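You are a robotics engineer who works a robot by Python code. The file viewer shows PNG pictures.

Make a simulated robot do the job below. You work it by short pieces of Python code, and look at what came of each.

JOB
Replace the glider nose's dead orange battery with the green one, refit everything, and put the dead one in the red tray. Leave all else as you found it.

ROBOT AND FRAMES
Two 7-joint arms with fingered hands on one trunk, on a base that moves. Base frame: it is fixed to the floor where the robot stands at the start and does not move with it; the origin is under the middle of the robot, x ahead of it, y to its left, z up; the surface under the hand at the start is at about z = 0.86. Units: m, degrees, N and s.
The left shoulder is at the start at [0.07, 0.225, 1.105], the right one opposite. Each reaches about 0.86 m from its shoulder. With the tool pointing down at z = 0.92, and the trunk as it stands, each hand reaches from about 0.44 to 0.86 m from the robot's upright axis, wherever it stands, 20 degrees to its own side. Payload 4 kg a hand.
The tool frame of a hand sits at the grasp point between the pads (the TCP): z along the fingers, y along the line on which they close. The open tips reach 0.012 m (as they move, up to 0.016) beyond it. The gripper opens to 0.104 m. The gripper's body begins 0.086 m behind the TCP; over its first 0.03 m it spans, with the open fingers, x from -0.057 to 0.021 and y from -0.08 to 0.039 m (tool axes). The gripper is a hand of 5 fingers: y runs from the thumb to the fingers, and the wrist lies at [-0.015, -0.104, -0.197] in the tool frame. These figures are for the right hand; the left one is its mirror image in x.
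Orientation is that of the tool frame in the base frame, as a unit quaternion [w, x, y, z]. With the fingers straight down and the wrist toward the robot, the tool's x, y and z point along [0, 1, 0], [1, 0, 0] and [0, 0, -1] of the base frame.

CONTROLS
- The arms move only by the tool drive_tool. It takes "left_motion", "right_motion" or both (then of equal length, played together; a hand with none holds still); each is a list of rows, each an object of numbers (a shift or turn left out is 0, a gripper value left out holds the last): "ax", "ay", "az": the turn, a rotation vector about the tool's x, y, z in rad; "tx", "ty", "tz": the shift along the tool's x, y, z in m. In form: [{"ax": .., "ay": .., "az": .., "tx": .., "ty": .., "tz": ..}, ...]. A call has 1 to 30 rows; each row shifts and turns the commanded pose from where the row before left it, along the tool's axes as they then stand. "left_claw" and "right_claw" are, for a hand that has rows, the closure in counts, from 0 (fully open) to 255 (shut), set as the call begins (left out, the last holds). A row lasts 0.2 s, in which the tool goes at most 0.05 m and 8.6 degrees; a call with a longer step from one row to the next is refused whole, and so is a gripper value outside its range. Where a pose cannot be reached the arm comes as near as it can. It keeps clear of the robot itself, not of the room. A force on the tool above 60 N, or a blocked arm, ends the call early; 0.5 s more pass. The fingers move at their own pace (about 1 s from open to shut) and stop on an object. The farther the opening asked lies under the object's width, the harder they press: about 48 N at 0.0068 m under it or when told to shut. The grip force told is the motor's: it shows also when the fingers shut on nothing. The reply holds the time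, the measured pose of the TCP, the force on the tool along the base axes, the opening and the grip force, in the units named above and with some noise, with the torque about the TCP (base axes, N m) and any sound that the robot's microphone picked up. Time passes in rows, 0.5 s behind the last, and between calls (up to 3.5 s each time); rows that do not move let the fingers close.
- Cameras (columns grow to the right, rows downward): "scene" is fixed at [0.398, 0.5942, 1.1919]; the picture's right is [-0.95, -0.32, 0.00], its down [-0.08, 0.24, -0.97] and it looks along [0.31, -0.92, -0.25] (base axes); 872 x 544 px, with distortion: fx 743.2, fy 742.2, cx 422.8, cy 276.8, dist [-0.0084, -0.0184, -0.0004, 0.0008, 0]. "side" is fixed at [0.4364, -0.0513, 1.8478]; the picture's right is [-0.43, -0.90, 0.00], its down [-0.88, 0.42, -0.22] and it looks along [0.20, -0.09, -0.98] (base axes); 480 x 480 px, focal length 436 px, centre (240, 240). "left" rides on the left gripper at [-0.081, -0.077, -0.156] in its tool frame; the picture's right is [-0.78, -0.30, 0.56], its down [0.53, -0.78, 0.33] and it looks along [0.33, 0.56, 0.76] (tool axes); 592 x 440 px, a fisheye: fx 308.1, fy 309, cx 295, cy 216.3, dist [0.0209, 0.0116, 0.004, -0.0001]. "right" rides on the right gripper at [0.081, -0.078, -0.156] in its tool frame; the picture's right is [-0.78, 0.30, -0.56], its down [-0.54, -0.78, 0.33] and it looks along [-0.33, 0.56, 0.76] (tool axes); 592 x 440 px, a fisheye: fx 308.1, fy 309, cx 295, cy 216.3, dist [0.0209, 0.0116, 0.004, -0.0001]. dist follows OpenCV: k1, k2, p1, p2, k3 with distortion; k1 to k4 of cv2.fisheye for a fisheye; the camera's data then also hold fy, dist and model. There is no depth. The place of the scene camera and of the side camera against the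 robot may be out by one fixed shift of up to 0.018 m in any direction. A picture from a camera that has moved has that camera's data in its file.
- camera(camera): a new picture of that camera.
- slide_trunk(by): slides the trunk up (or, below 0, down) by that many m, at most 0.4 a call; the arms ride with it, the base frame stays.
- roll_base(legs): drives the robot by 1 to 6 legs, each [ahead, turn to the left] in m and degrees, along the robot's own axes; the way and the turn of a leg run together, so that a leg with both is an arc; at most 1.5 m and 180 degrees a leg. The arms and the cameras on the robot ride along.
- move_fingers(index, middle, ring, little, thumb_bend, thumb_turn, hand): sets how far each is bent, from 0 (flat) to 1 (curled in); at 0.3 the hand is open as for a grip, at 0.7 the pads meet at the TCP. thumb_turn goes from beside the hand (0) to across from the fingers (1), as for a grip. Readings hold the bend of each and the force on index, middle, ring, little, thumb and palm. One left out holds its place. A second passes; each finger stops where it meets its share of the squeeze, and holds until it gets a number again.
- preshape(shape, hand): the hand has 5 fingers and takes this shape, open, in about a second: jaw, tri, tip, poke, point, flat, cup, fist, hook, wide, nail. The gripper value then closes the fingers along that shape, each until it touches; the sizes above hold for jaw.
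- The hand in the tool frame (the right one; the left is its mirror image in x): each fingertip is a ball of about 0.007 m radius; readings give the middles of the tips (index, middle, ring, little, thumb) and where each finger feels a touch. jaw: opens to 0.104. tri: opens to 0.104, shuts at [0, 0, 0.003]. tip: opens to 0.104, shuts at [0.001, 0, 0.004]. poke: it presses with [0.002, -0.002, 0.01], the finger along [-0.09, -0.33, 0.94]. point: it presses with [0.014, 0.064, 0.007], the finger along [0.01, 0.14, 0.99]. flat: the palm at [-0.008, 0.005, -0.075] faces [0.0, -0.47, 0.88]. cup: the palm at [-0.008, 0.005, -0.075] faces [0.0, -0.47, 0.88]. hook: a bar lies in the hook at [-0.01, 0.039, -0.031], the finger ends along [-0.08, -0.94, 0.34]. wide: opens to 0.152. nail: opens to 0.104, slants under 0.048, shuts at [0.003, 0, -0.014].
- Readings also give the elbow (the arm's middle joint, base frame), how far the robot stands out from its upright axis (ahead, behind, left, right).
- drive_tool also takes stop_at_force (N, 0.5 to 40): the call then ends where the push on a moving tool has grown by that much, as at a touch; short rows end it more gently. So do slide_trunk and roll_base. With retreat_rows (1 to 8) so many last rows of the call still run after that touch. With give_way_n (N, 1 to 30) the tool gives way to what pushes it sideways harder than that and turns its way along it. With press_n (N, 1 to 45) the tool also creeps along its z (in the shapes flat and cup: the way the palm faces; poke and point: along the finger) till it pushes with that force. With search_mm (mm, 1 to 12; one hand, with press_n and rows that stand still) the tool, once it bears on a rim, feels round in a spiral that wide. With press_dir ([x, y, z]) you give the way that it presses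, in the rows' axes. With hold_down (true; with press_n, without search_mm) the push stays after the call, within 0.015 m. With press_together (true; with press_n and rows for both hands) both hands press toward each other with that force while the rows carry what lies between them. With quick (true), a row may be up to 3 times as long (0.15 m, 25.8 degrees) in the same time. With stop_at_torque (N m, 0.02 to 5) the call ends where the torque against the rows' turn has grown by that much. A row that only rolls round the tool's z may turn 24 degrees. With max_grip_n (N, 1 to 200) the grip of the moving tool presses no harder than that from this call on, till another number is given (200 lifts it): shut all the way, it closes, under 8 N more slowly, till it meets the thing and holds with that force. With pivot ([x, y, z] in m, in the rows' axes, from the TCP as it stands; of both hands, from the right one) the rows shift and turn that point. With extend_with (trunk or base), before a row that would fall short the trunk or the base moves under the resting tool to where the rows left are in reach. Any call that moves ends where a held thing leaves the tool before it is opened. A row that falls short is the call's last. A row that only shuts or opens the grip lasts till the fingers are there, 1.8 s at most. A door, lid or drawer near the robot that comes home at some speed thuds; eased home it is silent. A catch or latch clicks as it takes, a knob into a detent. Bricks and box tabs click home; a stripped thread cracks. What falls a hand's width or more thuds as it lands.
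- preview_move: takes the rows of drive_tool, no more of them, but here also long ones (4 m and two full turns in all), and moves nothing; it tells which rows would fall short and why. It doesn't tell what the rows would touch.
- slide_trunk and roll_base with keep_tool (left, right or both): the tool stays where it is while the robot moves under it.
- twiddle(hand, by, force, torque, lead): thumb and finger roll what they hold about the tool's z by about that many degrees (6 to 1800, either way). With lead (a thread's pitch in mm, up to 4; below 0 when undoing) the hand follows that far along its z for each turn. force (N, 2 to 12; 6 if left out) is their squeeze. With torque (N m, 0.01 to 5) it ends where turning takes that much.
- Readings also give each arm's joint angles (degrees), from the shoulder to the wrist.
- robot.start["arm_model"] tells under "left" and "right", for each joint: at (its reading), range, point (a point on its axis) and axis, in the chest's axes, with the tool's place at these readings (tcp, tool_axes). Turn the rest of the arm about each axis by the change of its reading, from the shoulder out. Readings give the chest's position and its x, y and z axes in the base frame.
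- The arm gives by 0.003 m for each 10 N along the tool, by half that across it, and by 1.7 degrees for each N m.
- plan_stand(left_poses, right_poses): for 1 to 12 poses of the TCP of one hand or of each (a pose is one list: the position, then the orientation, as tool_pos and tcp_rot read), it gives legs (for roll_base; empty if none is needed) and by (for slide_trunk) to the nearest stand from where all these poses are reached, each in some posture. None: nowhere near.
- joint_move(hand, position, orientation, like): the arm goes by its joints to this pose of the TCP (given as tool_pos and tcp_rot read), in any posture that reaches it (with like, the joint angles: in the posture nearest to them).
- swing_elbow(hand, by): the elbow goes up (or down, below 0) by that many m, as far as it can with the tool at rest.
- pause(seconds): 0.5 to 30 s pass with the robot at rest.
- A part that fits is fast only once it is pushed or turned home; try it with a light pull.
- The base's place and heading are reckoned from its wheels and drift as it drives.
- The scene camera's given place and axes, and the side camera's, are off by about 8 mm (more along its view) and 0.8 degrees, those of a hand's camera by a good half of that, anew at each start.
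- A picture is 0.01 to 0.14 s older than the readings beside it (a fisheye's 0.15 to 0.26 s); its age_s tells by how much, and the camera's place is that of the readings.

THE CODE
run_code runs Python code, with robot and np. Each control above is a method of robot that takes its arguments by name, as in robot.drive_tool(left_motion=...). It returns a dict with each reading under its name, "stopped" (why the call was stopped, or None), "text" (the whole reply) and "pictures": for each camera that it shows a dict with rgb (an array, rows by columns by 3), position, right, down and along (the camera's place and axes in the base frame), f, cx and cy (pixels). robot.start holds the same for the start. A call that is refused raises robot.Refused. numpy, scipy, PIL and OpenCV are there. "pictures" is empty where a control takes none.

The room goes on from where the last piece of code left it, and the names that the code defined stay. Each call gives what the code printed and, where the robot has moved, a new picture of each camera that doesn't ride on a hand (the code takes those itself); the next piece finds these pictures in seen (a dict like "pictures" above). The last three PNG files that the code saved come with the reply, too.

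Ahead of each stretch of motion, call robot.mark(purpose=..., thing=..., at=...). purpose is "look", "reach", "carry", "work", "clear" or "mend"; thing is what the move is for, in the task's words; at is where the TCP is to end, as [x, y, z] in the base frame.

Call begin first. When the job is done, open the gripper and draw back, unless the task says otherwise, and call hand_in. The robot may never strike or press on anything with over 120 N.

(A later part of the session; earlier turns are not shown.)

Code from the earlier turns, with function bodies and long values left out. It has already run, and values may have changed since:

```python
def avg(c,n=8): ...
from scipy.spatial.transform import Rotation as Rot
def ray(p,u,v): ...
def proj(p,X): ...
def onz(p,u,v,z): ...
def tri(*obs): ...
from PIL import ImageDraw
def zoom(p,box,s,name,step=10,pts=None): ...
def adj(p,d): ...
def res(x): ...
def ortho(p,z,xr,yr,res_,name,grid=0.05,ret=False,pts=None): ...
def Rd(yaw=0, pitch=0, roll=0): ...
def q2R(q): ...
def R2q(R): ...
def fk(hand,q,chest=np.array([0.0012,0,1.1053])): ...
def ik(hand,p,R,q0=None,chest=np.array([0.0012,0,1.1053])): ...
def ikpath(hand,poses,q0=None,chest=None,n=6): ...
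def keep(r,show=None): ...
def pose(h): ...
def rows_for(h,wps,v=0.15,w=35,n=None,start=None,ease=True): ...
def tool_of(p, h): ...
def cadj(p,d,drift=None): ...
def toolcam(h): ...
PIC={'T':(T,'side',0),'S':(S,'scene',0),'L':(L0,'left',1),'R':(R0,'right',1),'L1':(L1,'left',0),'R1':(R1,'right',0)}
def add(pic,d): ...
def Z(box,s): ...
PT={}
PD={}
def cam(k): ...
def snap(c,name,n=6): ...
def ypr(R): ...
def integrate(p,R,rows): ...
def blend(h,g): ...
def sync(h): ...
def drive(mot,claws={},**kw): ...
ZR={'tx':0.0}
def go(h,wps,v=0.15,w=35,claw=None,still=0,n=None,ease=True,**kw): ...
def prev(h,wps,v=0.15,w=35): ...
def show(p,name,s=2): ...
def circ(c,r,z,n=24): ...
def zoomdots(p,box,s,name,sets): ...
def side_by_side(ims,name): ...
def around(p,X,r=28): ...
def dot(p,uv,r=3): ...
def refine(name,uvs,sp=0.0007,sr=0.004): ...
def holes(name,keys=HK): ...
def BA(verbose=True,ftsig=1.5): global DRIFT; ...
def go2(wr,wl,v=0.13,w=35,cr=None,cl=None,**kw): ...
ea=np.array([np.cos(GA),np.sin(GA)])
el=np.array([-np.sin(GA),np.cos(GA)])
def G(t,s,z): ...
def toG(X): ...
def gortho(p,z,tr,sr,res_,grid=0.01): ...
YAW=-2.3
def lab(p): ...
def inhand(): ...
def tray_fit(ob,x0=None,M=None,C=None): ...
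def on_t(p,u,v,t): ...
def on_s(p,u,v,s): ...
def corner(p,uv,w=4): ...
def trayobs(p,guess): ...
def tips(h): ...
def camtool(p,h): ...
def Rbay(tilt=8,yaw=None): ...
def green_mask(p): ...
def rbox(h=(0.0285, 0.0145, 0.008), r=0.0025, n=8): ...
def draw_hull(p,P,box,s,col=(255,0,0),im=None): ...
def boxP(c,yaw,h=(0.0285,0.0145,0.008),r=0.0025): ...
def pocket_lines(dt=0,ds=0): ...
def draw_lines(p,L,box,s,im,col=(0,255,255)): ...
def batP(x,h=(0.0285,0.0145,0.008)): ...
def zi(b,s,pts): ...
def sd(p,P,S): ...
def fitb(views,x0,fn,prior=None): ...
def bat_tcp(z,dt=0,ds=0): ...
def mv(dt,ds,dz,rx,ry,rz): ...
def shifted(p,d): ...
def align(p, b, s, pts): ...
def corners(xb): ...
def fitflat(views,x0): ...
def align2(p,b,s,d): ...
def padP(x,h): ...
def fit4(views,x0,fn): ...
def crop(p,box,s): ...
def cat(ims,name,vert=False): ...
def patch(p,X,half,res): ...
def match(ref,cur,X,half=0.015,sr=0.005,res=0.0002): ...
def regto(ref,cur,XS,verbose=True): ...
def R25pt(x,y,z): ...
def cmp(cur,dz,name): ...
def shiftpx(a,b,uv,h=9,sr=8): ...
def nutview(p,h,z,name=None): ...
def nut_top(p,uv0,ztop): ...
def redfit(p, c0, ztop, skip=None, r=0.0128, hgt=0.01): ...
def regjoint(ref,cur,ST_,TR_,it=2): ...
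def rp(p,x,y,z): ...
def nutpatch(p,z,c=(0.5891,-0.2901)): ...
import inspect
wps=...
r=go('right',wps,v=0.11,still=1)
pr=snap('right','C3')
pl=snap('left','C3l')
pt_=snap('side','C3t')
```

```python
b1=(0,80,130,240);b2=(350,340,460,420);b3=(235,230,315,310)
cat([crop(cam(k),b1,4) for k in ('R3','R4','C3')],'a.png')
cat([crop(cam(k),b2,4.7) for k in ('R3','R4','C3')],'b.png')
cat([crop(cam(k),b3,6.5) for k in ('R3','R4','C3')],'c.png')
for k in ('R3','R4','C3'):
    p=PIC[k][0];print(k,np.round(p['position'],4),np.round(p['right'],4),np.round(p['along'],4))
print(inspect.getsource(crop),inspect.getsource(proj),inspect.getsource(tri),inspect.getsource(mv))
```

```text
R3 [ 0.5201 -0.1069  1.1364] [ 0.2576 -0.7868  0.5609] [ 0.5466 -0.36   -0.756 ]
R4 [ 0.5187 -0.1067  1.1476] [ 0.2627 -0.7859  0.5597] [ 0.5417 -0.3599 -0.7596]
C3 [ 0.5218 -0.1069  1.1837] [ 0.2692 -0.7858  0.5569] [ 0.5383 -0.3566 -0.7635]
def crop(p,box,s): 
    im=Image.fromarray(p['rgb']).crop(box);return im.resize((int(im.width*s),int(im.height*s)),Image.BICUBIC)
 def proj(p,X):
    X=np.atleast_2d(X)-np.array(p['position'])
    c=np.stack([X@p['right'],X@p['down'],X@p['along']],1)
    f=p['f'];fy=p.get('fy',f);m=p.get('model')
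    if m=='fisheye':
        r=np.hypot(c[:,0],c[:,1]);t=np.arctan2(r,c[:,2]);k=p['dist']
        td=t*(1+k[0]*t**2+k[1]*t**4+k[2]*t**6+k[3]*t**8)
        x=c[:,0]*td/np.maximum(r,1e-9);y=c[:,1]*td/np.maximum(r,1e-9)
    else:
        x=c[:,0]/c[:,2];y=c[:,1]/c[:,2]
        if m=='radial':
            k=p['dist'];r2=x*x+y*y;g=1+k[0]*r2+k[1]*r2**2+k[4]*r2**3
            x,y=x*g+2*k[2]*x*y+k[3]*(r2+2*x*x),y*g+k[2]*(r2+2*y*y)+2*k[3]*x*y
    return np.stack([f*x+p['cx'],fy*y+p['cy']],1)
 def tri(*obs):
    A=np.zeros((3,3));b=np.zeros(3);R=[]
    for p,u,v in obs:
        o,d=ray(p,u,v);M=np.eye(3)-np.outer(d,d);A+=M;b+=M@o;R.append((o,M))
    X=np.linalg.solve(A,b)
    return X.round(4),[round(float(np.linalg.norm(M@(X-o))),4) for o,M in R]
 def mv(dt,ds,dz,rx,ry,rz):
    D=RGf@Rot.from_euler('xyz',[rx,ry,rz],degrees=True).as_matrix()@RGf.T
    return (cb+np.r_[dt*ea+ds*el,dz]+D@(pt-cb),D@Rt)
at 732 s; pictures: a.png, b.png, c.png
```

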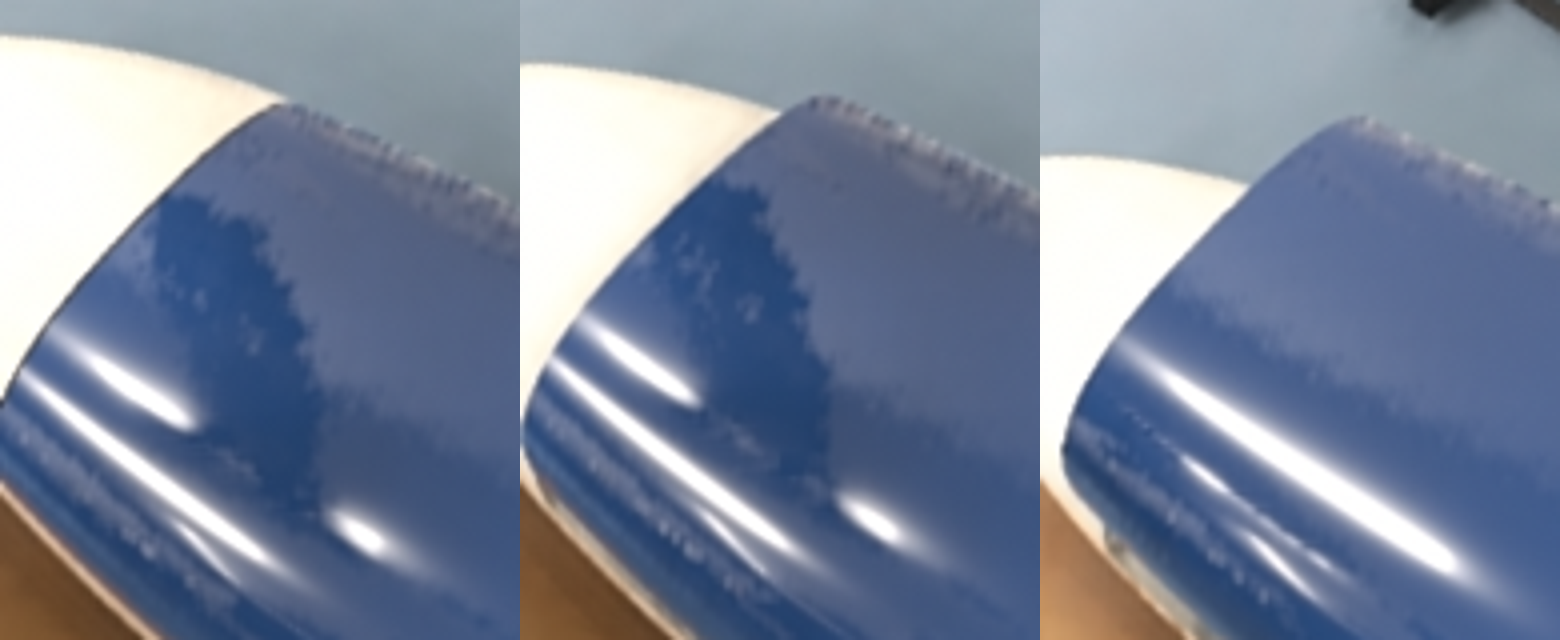

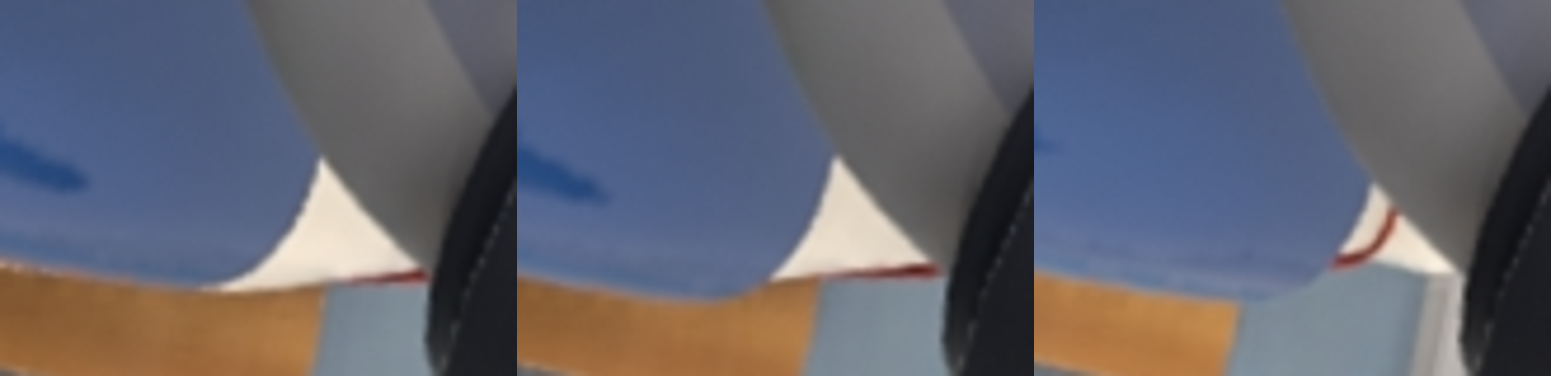

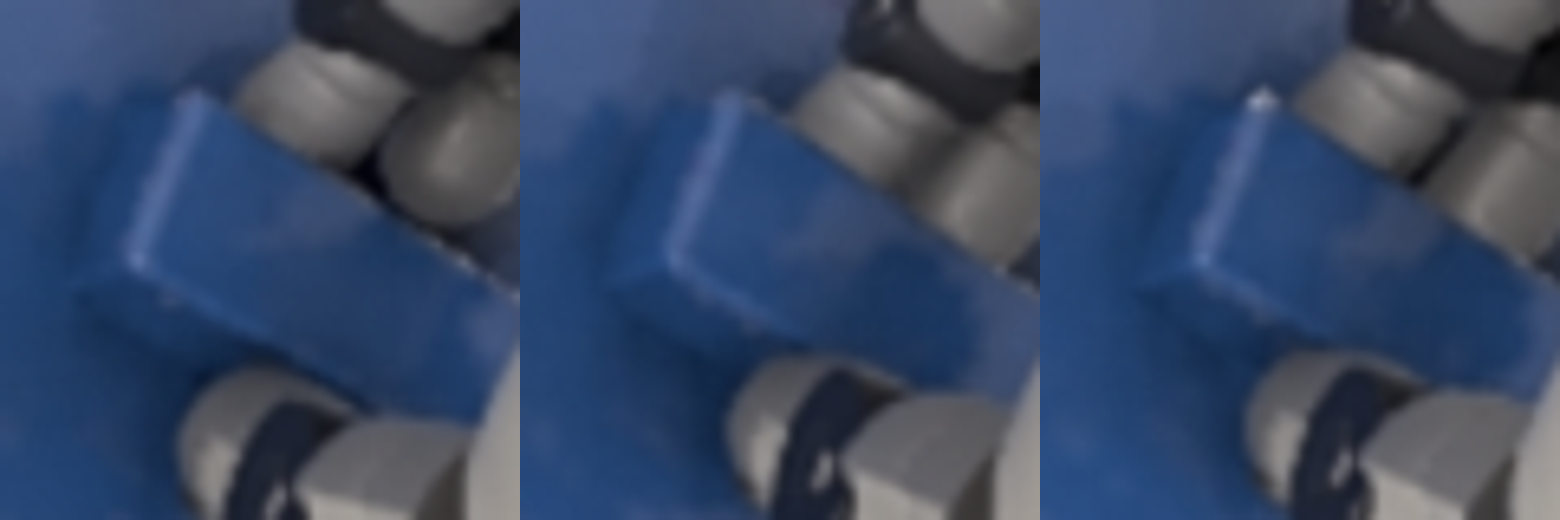

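```python
cat([crop(cam(k),(0,0,592,440),0.9) for k in ('R','R1','R2')],'a.png')
cat([crop(cam(k),(0,0,592,440),0.9) for k in ('L','L1','L3')],'b.png')
cat([crop(cam(k),(330,200,600,470),3) for k in ('S','C3s')],'c.png')
for k in ('R','R1','R2','R3','L','L1','L3','S','T','C3','C3l','C3s','C3t'):
    print(k,PIC[k][2],np.round(cam(k)['position'],4),k in PD)
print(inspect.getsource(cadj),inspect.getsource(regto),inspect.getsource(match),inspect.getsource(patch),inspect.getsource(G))
```

```text
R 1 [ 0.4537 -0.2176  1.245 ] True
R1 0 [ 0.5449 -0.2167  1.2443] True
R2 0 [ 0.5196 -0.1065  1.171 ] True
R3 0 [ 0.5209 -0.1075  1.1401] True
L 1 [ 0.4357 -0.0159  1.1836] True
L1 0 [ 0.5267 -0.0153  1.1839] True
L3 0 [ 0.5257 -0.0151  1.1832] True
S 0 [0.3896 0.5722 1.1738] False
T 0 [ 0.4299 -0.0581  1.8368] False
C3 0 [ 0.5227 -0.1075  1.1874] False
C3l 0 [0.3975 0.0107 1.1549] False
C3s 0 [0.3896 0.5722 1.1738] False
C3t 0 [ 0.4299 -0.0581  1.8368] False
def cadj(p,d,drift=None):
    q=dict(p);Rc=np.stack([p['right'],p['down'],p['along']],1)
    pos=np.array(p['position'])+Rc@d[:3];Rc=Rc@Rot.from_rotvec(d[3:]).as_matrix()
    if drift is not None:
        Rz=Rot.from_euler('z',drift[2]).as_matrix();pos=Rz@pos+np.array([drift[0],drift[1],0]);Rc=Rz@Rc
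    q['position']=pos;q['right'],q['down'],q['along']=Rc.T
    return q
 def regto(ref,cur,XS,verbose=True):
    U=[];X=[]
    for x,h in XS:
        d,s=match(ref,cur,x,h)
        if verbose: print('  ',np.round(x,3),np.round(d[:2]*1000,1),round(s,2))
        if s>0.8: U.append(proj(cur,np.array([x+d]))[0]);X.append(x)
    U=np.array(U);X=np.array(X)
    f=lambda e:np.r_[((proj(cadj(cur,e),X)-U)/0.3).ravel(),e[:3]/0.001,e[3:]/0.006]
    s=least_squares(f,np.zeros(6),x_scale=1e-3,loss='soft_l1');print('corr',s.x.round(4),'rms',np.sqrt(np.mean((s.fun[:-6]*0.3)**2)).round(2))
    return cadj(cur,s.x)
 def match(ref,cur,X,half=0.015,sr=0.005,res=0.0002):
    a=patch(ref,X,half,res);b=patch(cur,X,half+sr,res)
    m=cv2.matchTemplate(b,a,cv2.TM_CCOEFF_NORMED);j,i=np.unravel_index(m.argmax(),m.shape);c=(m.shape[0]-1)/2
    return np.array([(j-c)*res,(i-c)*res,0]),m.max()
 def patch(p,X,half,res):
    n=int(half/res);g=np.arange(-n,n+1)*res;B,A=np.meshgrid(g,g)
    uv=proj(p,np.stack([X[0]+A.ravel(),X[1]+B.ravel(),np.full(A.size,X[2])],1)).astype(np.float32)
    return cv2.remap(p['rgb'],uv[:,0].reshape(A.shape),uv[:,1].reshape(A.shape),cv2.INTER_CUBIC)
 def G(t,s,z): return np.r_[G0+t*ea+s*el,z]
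at 732 s; pictures: a.png, b.png, c.png
```

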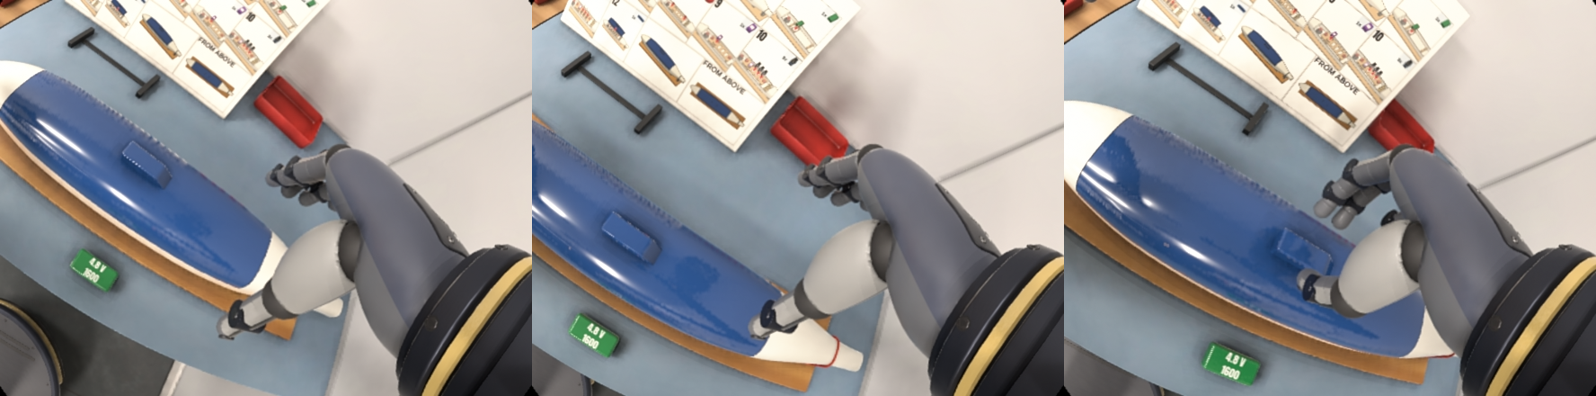

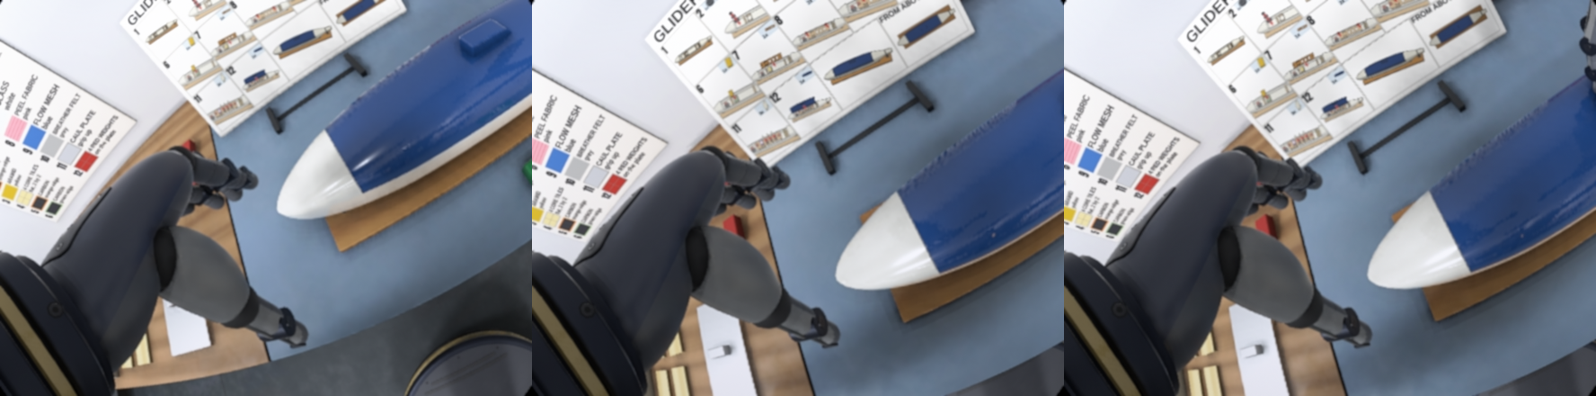

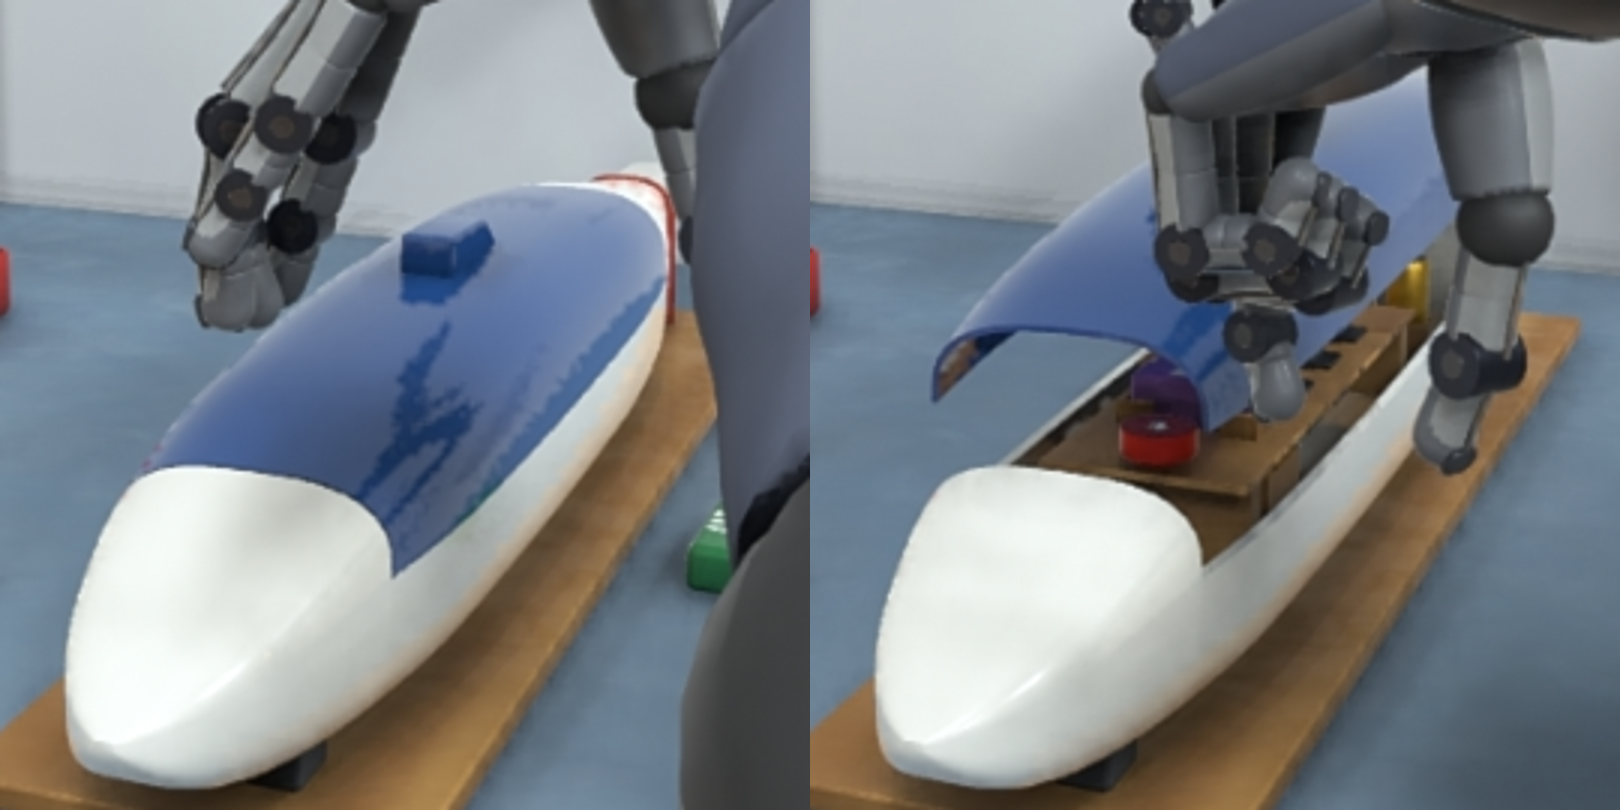

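```python
from scipy.optimize import least_squares
from scipy.ndimage import map_coordinates, gaussian_filter
from scipy.spatial import ConvexHull
RG=np.array([[ea[0],el[0],0],[ea[1],el[1],0],[0,0,1]]);OG=G(0,0,0.945)
# shape params: sf,sr,z0,n,t0,yaw0, a0..a4, b0..b4
SH=np.array([0.185,-0.188,0.9235,3.0,0,0, 0.052,0,-0.004,0,-0.006, 0.048,-0.004,-0.006,-0.003,-0.004])
def surf(sh,u,th,ps=np.zeros(6)):
    s=(sh[0]+sh[1])/2+u*(sh[0]-sh[1])/2
    a=np.polyval(sh[6:11][::-1],u);b=np.polyval(sh[11:16][::-1],u);e=2/sh[3]
    t=a*np.sign(np.cos(th))*np.abs(np.cos(th))**e+sh[4]+sh[5]*s
    z=sh[2]+b*np.abs(np.sin(th))**e-0.945
    X=np.stack([t,s,z],-1)@Rot.from_rotvec(ps[3:]).as_matrix().T+ps[:3]
    return OG+X@RG.T
def outline(p,sh,ps):
    o=np.array(p['position']);out=[]
    U=np.linspace(-1,1,60);TH=np.linspace(0,np.pi,121)
    UU,TT=np.meshgrid(U,TH,indexing='ij');X=surf(sh,UU,TT,ps)
    N=np.cross(np.gradient(X,axis=1),np.gradient(X,axis=0));N/=np.linalg.norm(N,axis=-1,keepdims=True)
    if N[30,60,2]<0:N=-N
    V=o-X;V/=np.linalg.norm(V,axis=-1,keepdims=True);F=(N*V).sum(-1)
    def add(seq,inner):
        for k in range(1,len(seq)-1):
            i,j=seq[k]
            out.append((U[i],TH[j],X[seq[k+1]]-X[seq[k-1]],X[inner(i,j)]-X[i,j]))
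    vis=lambda L:[q for q in L if F[q]>0.03]
    add(vis([(59,j) for j in range(0,121,3)]),lambda i,j:(57,j))
    add(vis([(0,j) for j in range(0,121,3)]),lambda i,j:(2,j))
    add(vis([(i,0) for i in range(60)]),lambda i,j:(i,5))
    add(vis([(i,120) for i in range(60)]),lambda i,j:(i,115))
    for sg in(1,-1):
        seq=[]
        for i in range(60):
            js=np.where((sg*F[i,:-1]>0)&(sg*F[i,1:]<=0))[0]
            if len(js):seq.append((i,js[0]))
        for k in range(1,len(seq)-1):
            i,j=seq[k];out.append((U[i],TH[j],X[seq[k+1]]-X[seq[k-1]],-N[i,j]*0.003))
    return out
def edges(p,sh,ps,sr,excl=()):
    im=gaussian_filter(p['rgb'].astype(float),(0.5,0.5,0));H,W=im.shape[:2];res=[]
    for u,th,tg,inn in outline(p,sh,ps):
        X=surf(sh,np.array(u),np.array(th),ps);q=proj(p,np.array([X,X+tg*0.2,X+inn]))
        if not(6<q[0,0]<W-6 and 6<q[0,1]<H-6):continue
        if any(b[0]<q[0,0]<b[2] and b[1]<q[0,1]<b[3] for b in excl):continue
        d=q[1]-q[0];n=np.array([-d[1],d[0]])/np.linalg.norm(d)
        if n@(q[2]-q[0])>0:n=-n
        ks=np.arange(-sr-3,sr+3.01,0.25);P=q[0]+ks[:,None]*n
        c=np.stack([map_coordinates(im[...,ch],[P[:,1],P[:,0]],order=1,mode='nearest') for ch in range(3)],1)
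        g=np.linalg.norm(np.gradient(c,axis=0),axis=1);g=gaussian_filter(g,2)
        bl=c[:,2]-c[:,1];sc=np.zeros(len(ks))
        for m in range(12,len(ks)-12):
            if bl[m-12]>22 and bl[m-12]-bl[m+12]>10: sc[m]=g[m]
        m=sc.argmax()
        if sc[m]<2.0 or sc[m-1]==0 or sc[m+1]==0:continue
        res.append((u,th,*P[m],*n,min(1,sc[m]/7)))
    return np.array(res)
def resid(p,E,sh,ps): return ((proj(p,surf(sh,E[:,0],E[:,1],ps))-E[:,2:4])*E[:,4:6]).sum(1)*E[:,6]
def drawE(p,E,sh,ps,box,s):
    im=crop(p,box,s);d=ImageDraw.Draw(im);o=outline(p,sh,ps)
    for x,y in proj(p,surf(sh,np.array([a[0] for a in o]),np.array([a[1] for a in o]),ps)):
        x=(x+.5-box[0])*s;y=(y+.5-box[1])*s;d.ellipse([x-1,y-1,x+1,y+1],fill=(255,0,0))
    for x,y in E[:,2:4]:
        x=(x+.5-box[0])*s;y=(y+.5-box[1])*s;d.ellipse([x-1,y-1,x+1,y+1],fill=(0,255,0))
    return im
EX={'R':[],'R1':[(240,320,310,385)],'R2':[(270,200,592,370)],'R3':[(265,200,592,368)],'L':[],'L3':[(560,0,592,110)],'S':[],'T':[(310,170,420,250)]}
Z6=np.zeros(6);KS=list(EX)
for it,sr in enumerate((8,6,4,3,2.5)):
    EE={k:edges(cam(k),SH,Z6,sr,EX[k]) for k in KS};CM={k:cam(k) for k in KS}
    s=least_squares(lambda sh:np.concatenate([resid(CM[k],EE[k],sh,Z6) for k in KS]),SH,x_scale=np.r_[[1e-3]*3,0.1,[1e-3]*12],loss='soft_l1',f_scale=0.7)
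    SH=s.x;print(it,[len(EE[k]) for k in KS],np.median(np.abs(s.fun)).round(2))
print(SH.round(4));print({k:np.sqrt(np.mean(resid(CM[k],EE[k],SH,Z6)**2)).round(2) for k in KS})
cat([drawE(CM[k],EE[k],SH,Z6,(0,40,460,420),1.7) for k in('R','R2')],'a.png')
cat([drawE(CM['S'],EE['S'],SH,Z6,(350,240,570,410),3.6),drawE(CM['L3'],EE['L3'],SH,Z6,(370,70,592,320),2.45)],'b.png')
```

```text
0 [164, 94, 112, 95, 97, 66, 133, 123] 0.39
1 [166, 95, 111, 101, 98, 69, 128, 125] 0.32
2 [166, 94, 106, 97, 98, 70, 128, 125] 0.3
3 [166, 91, 109, 97, 97, 70, 131, 125] 0.27
4 [166, 91, 108, 100, 98, 70, 128, 125] 0.27
[ 1.8460e-01 -1.8540e-01  9.2450e-01  2.7769e+00 -8.0000e-04 -1.6000e-03
  5.2000e-02 -8.0000e-04 -1.1000e-03 -2.0000e-04 -6.8000e-03  4.6500e-02
 -2.8000e-03 -1.3600e-02 -1.4000e-03 -1.8000e-03]
{'R': np.float64(0.55), 'R1': np.float64(0.52), 'R2': np.float64(0.39), 'R3': np.float64(1.24), 'L': np.float64(0.4), 'L3': np.float64(0.45), 'S': np.float64(0.48), 'T': np.float64(0.69)}
at 732 s; pictures: a.png, b.png
```

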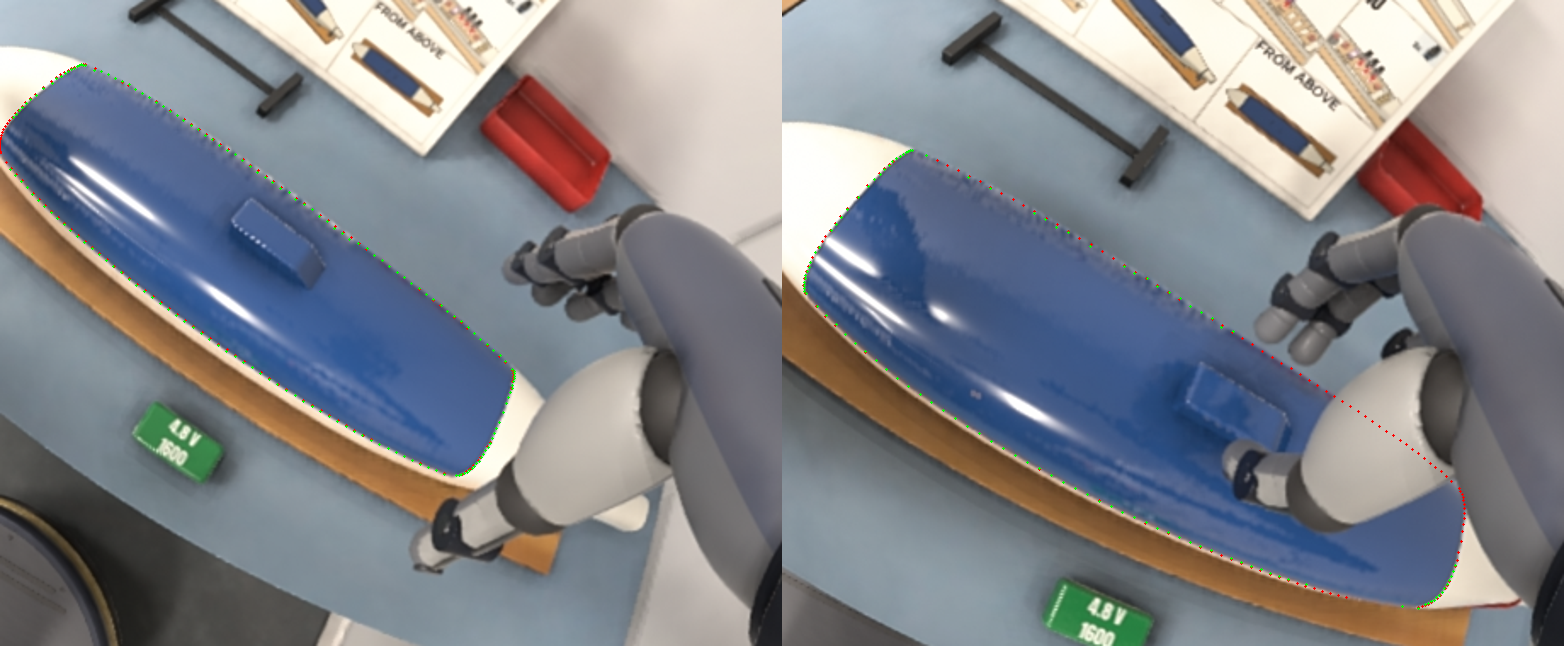

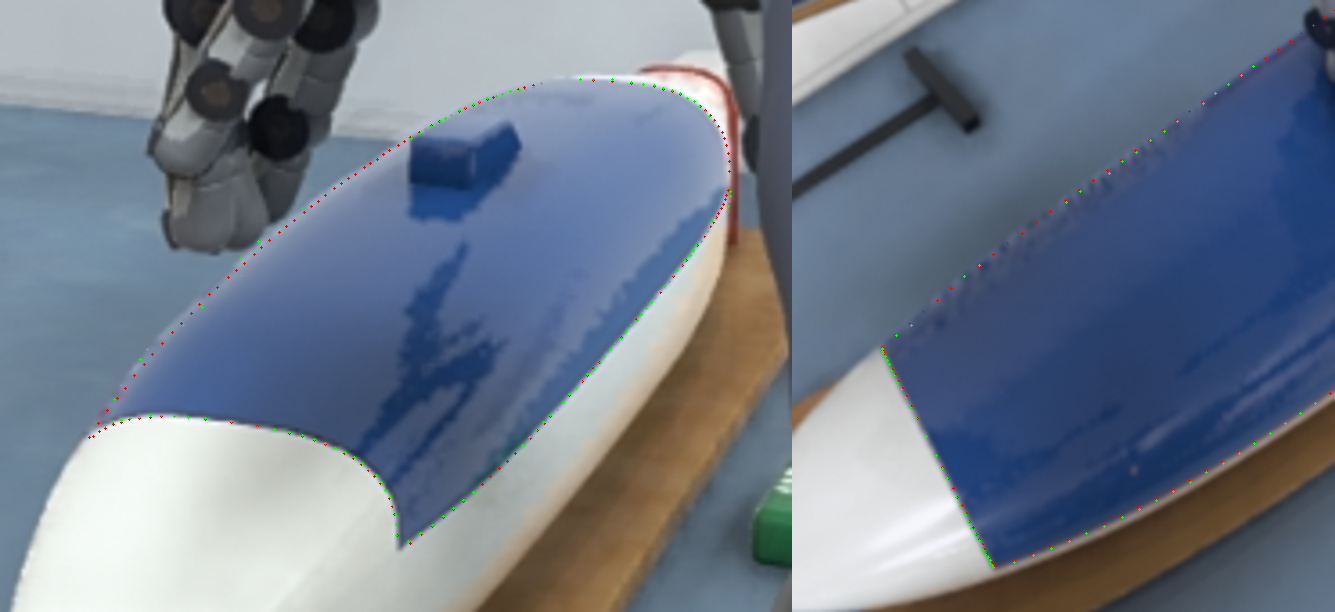

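```python
def fitpose(CM,EXC,ps,srs=(8,6,4,3,2.5)):
    for sr in srs:
        EE={k:edges(CM[k],SH,ps,sr,EXC.get(k,[])) for k in CM}
        s=least_squares(lambda q:np.concatenate([resid(CM[k],EE[k],SH,q) for k in CM if len(EE[k])]),ps,x_scale=np.r_[[1e-3]*3,[5e-3]*3],loss='soft_l1',f_scale=0.7);ps=s.x
    print('t,s,z mm',(ps[:3]*1000).round(1),'rot(t,s,z) deg',np.degrees(ps[3:]).round(2),{k:(len(EE[k]),np.sqrt(np.mean(resid(CM[k],EE[k],SH,ps)**2)).round(2)) for k in CM if len(EE[k])})
    for nm,u in(('front',1.),('rear',-1.)):
        d=[(surf(SH,np.array(u),np.array(th),ps)-surf(SH,np.array(u),np.array(th)))@RG*1000 for th in (np.pi,0.)]
        print('  ',nm,'near',d[0].round(1),'far',d[1].round(1))
    return ps,EE
CM={k:cam(k) for k in('C3','C3l','C3s','C3t')}
EXC={'C3':[(265,200,592,368)],'C3s':[(438,150,600,345)],'C3t':[(248,190,345,300),(232,260,260,290)]}
ps,EE=fitpose(CM,EXC,np.array([0,0,0.045,-0.02,0,0]))
cat([drawE(CM['C3'],EE['C3'],SH,ps,(0,80,460,420),1.8),drawE(CM['C3l'],EE['C3l'],SH,ps,(240,0,500,220),2.8)],'a.png')
cat([drawE(CM['C3s'],EE['C3s'],SH,ps,(350,210,570,380),3.6),drawE(CM['C3t'],EE['C3t'],SH,ps,(160,170,380,310),3.6)],'b.png')
```

```text
t,s,z mm [ 0.4 -3.  43.7] rot(t,s,z) deg [-0.8  -1.26 -0.51] {'C3': (108, np.float64(0.72)), 'C3l': (79, np.float64(0.39)), 'C3s': (26, np.float64(1.11)), 'C3t': (116, np.float64(1.06))}
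   front near [ 2.5 -2.9 40.2] far [ 2.5 -3.7 42.1]
   rear near [-0.8 -2.9 45.3] far [-0.8 -3.7 47.3]
at 732 s; pictures: a.png, b.png
```

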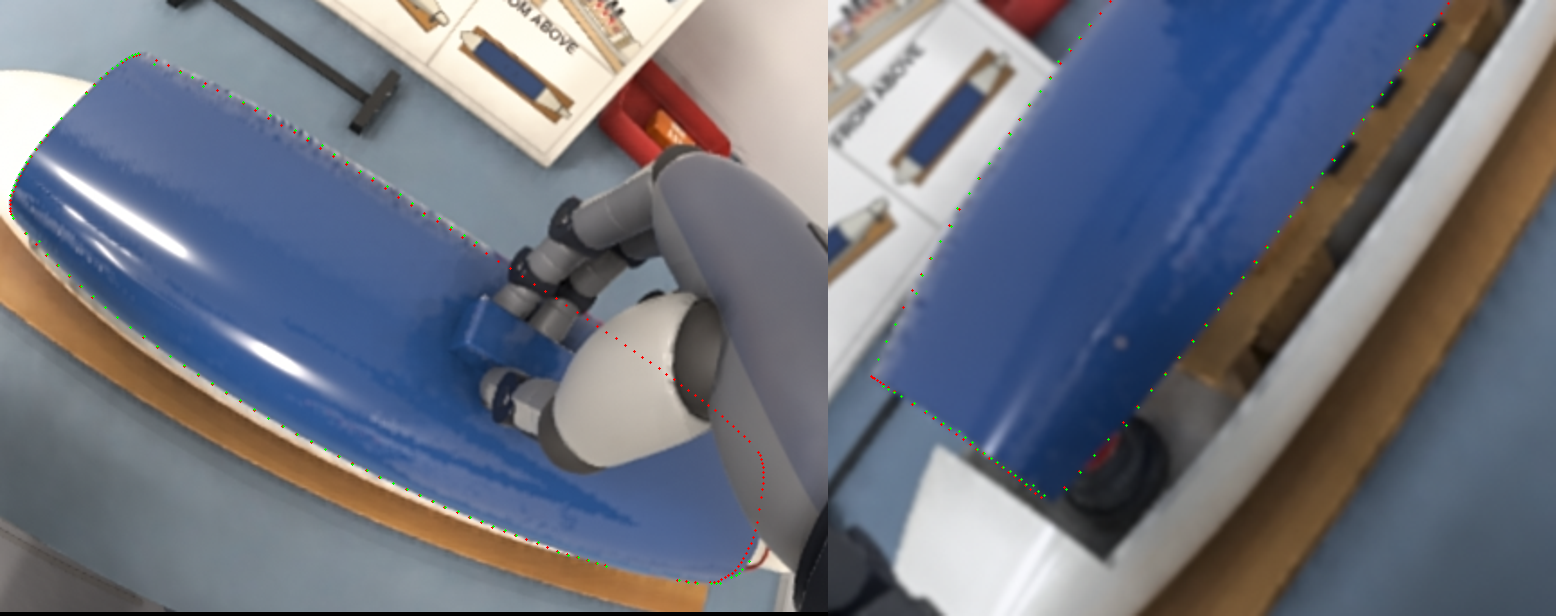

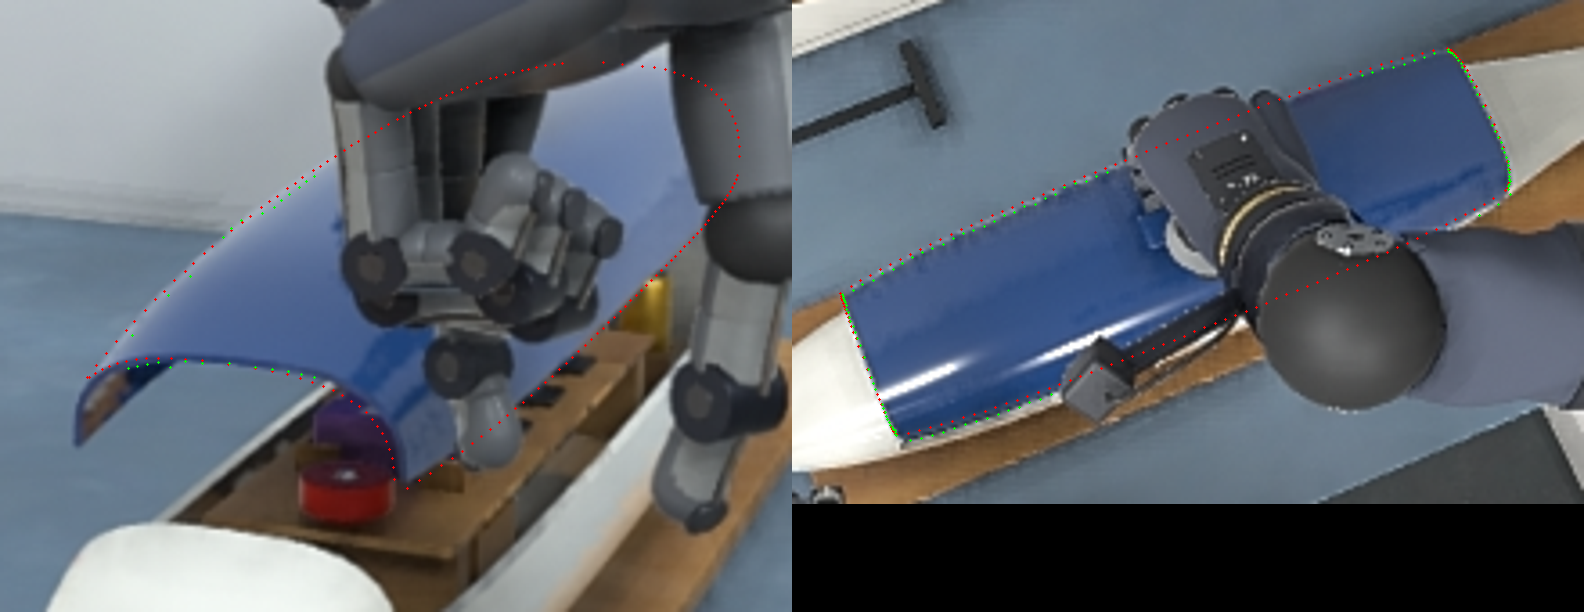

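```python
def camfit(k):
    p=cam(k);e=np.zeros(6)
    for it in range(3):
        E=edges(cadj(p,e),SH,Z6,2.5,EX[k])
        s=least_squares(lambda e:np.r_[resid(cadj(p,e),E,SH,Z6)/0.5,e[:3]/0.0015,e[3:]/0.004],e,x_scale=1e-3,loss='soft_l1');e=s.x
    print(k,e.round(4),np.sqrt(np.mean(resid(cadj(p,e),E,SH,Z6)**2)).round(2));return e
CE={k:camfit(k) for k in('S','T','R2','L','L3')}
refR=cadj(cam('R2'),CE['R2']);refL=cadj(cam('L'),CE['L'])
fa=onz(refR,172/1.0*0+116,70,0.871)
print(proj(refR,np.array([PT['s_nf'],PT['s_nn'],PT['s_tf'],PT['s_tn'],PT['ib_r'],PT['wood_nn']])).round(0))
cat([crop(refR,(0,0,592,440),1.35),crop(cam('C3'),(0,0,592,440),1.35)],'a.png')
cat([crop(refL,(0,0,592,440),1.35),crop(cam('C3l'),(0,0,592,440),1.35)],'b.png')
```

```text
S [ 0.0001  0.001   0.0005  0.0008 -0.0001 -0.0007] 0.45
T [-0.0003 -0.      0.0119  0.     -0.0021 -0.0032] 0.5
R2 [ 0.0003 -0.0003 -0.0003 -0.0015 -0.0008  0.0011] 0.32
L [ 0.0001 -0.0002  0.0006  0.0007  0.      0.0019] 0.38
L3 [ 0.0003 -0.0004 -0.0001  0.0009 -0.0007  0.0008] 0.19
[[127.  47.]
 [ 97.  71.]
 [225. 115.]
 [204. 144.]
 [311. 169.]
 [-33. 223.]]
at 732 s; pictures: a.png, b.png
```

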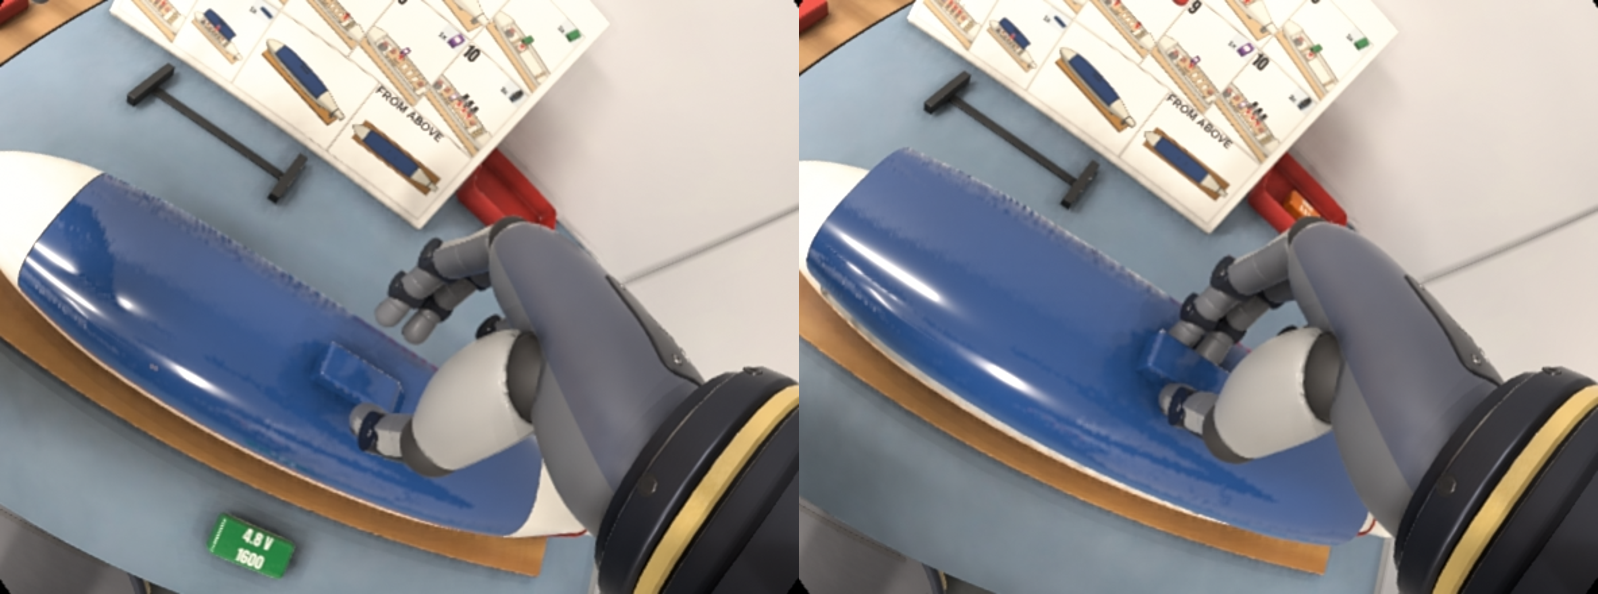

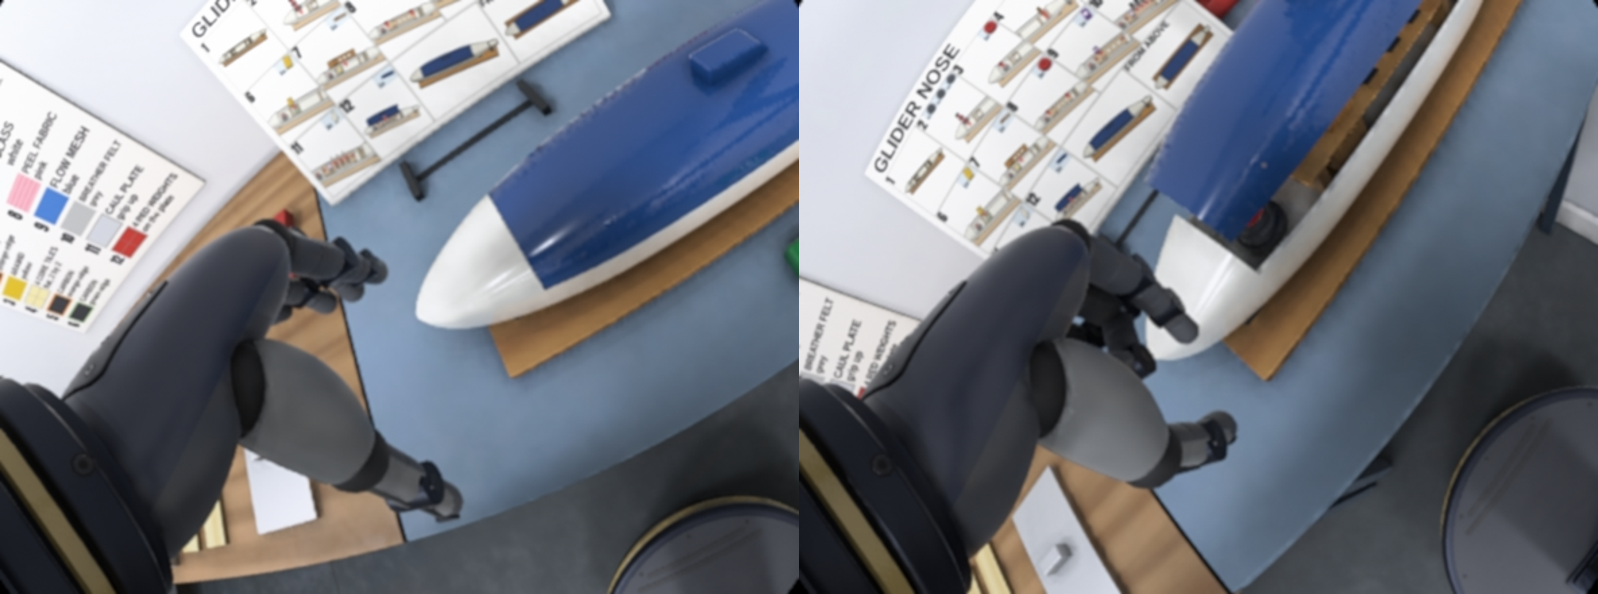

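```python
b1=tri((refR,305/1.35,80/1.35),(refL,455/1.35,64/1.35));print(b1)
b2=tri((refR,218/1.35,36/1.35),(refL,392/1.35,120/1.35));print(b2)
wr=onz(refR,537/1.35,576/1.35,0.87);print(wr)
XR=[((PT['s_nf']+PT['s_nn'])/2,0.03),((PT['s_tf']+PT['s_tn'])/2,0.03),(PT['ib_r'],0.025),(wr,0.02),(b1[0],0.03),(b2[0],0.025)]
XL=[(PT['wood_nn'],0.02),(b1[0],0.03),(b2[0],0.025),(PT['can_fn']+np.array([-0.0,0.006,0]),0.006)]
def measure(kr,kl,ks,kt,ps0,verbose=False):
    CM={kr:regto(refR,cam(kr),XR,verbose),kl:regto(refL,cam(kl),XL,verbose),ks:cadj(cam(ks),CE['S']),kt:cadj(cam(kt),CE['T'])}
    EXC={kr:[(265,200,592,368)],ks:[(438,150,600,365),(350,300,438,400)],kt:[(248,190,345,300),(232,260,260,290)]}
    ps,EE=fitpose(CM,EXC,ps0,(5,3,2.5));return ps,EE,CM
ps,EE,CM=measure('C3','C3l','C3s','C3t',ps,True)
cat([drawE(CM['C3'],EE['C3'],SH,ps,(0,80,460,420),1.8),drawE(CM['C3l'],EE['C3l'],SH,Z6,(240,0,500,220),2.8)],'a.png')
cat([drawE(CM['C3s'],EE['C3s'],SH,ps,(350,210,570,380),3.6),drawE(CM['C3t'],EE['C3t'],SH,ps,(160,170,380,310),3.6)],'b.png')
```

```text
(array([ 0.8712, -0.0631,  0.8952]), [0.0003, 0.0003])
(array([0.8571, 0.0378, 0.8946]), [0.0009, 0.0009])
[ 0.5096249  -0.51693648  0.87      ]
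   [0.781 0.058 0.872] [4.2 1.2] 1.0
   [ 0.775 -0.106  0.872] [4.6 0.6] 0.99
   [ 0.819 -0.252  0.865] [4.8 0.4] 0.83
   [ 0.51  -0.517  0.87 ] [ 1.2 -1. ] 0.96
   [ 0.871 -0.063  0.895] [3.8 1. ] 0.99
   [0.857 0.038 0.895] [4.  1.4] 0.99
corr [ 0.0004  0.0029  0.0003  0.0002 -0.0029 -0.0012] rms 0.28
   [0.532 0.057 0.87 ] [-1.   0.6] 0.99
   [ 0.871 -0.063  0.895] [ 3.8 -1.2] 0.95
   [0.857 0.038 0.895] [ 0.4 -1.4] 0.95
   [0.556 0.003 0.925] [ 0.8 -0.4] 0.87
corr [ 0.0005 -0.0002  0.0013 -0.0025 -0.0012  0.0009] rms 0.57
t,s,z mm [-1.6 -3.8 45. ] rot(t,s,z) deg [-1.51 -0.5  -0.56] {'C3': (108, np.float64(0.42)), 'C3l': (79, np.float64(0.58)), 'C3s': (18, np.float64(0.66)), 'C3t': (86, np.float64(0.45))}
   front near [ 0.4 -4.  39.8] far [ 0.3 -4.8 40.5]
   rear near [-3.3 -3.8 49.5] far [-3.3 -4.7 50.3]
at 732 s; pictures: a.png, b.png
```

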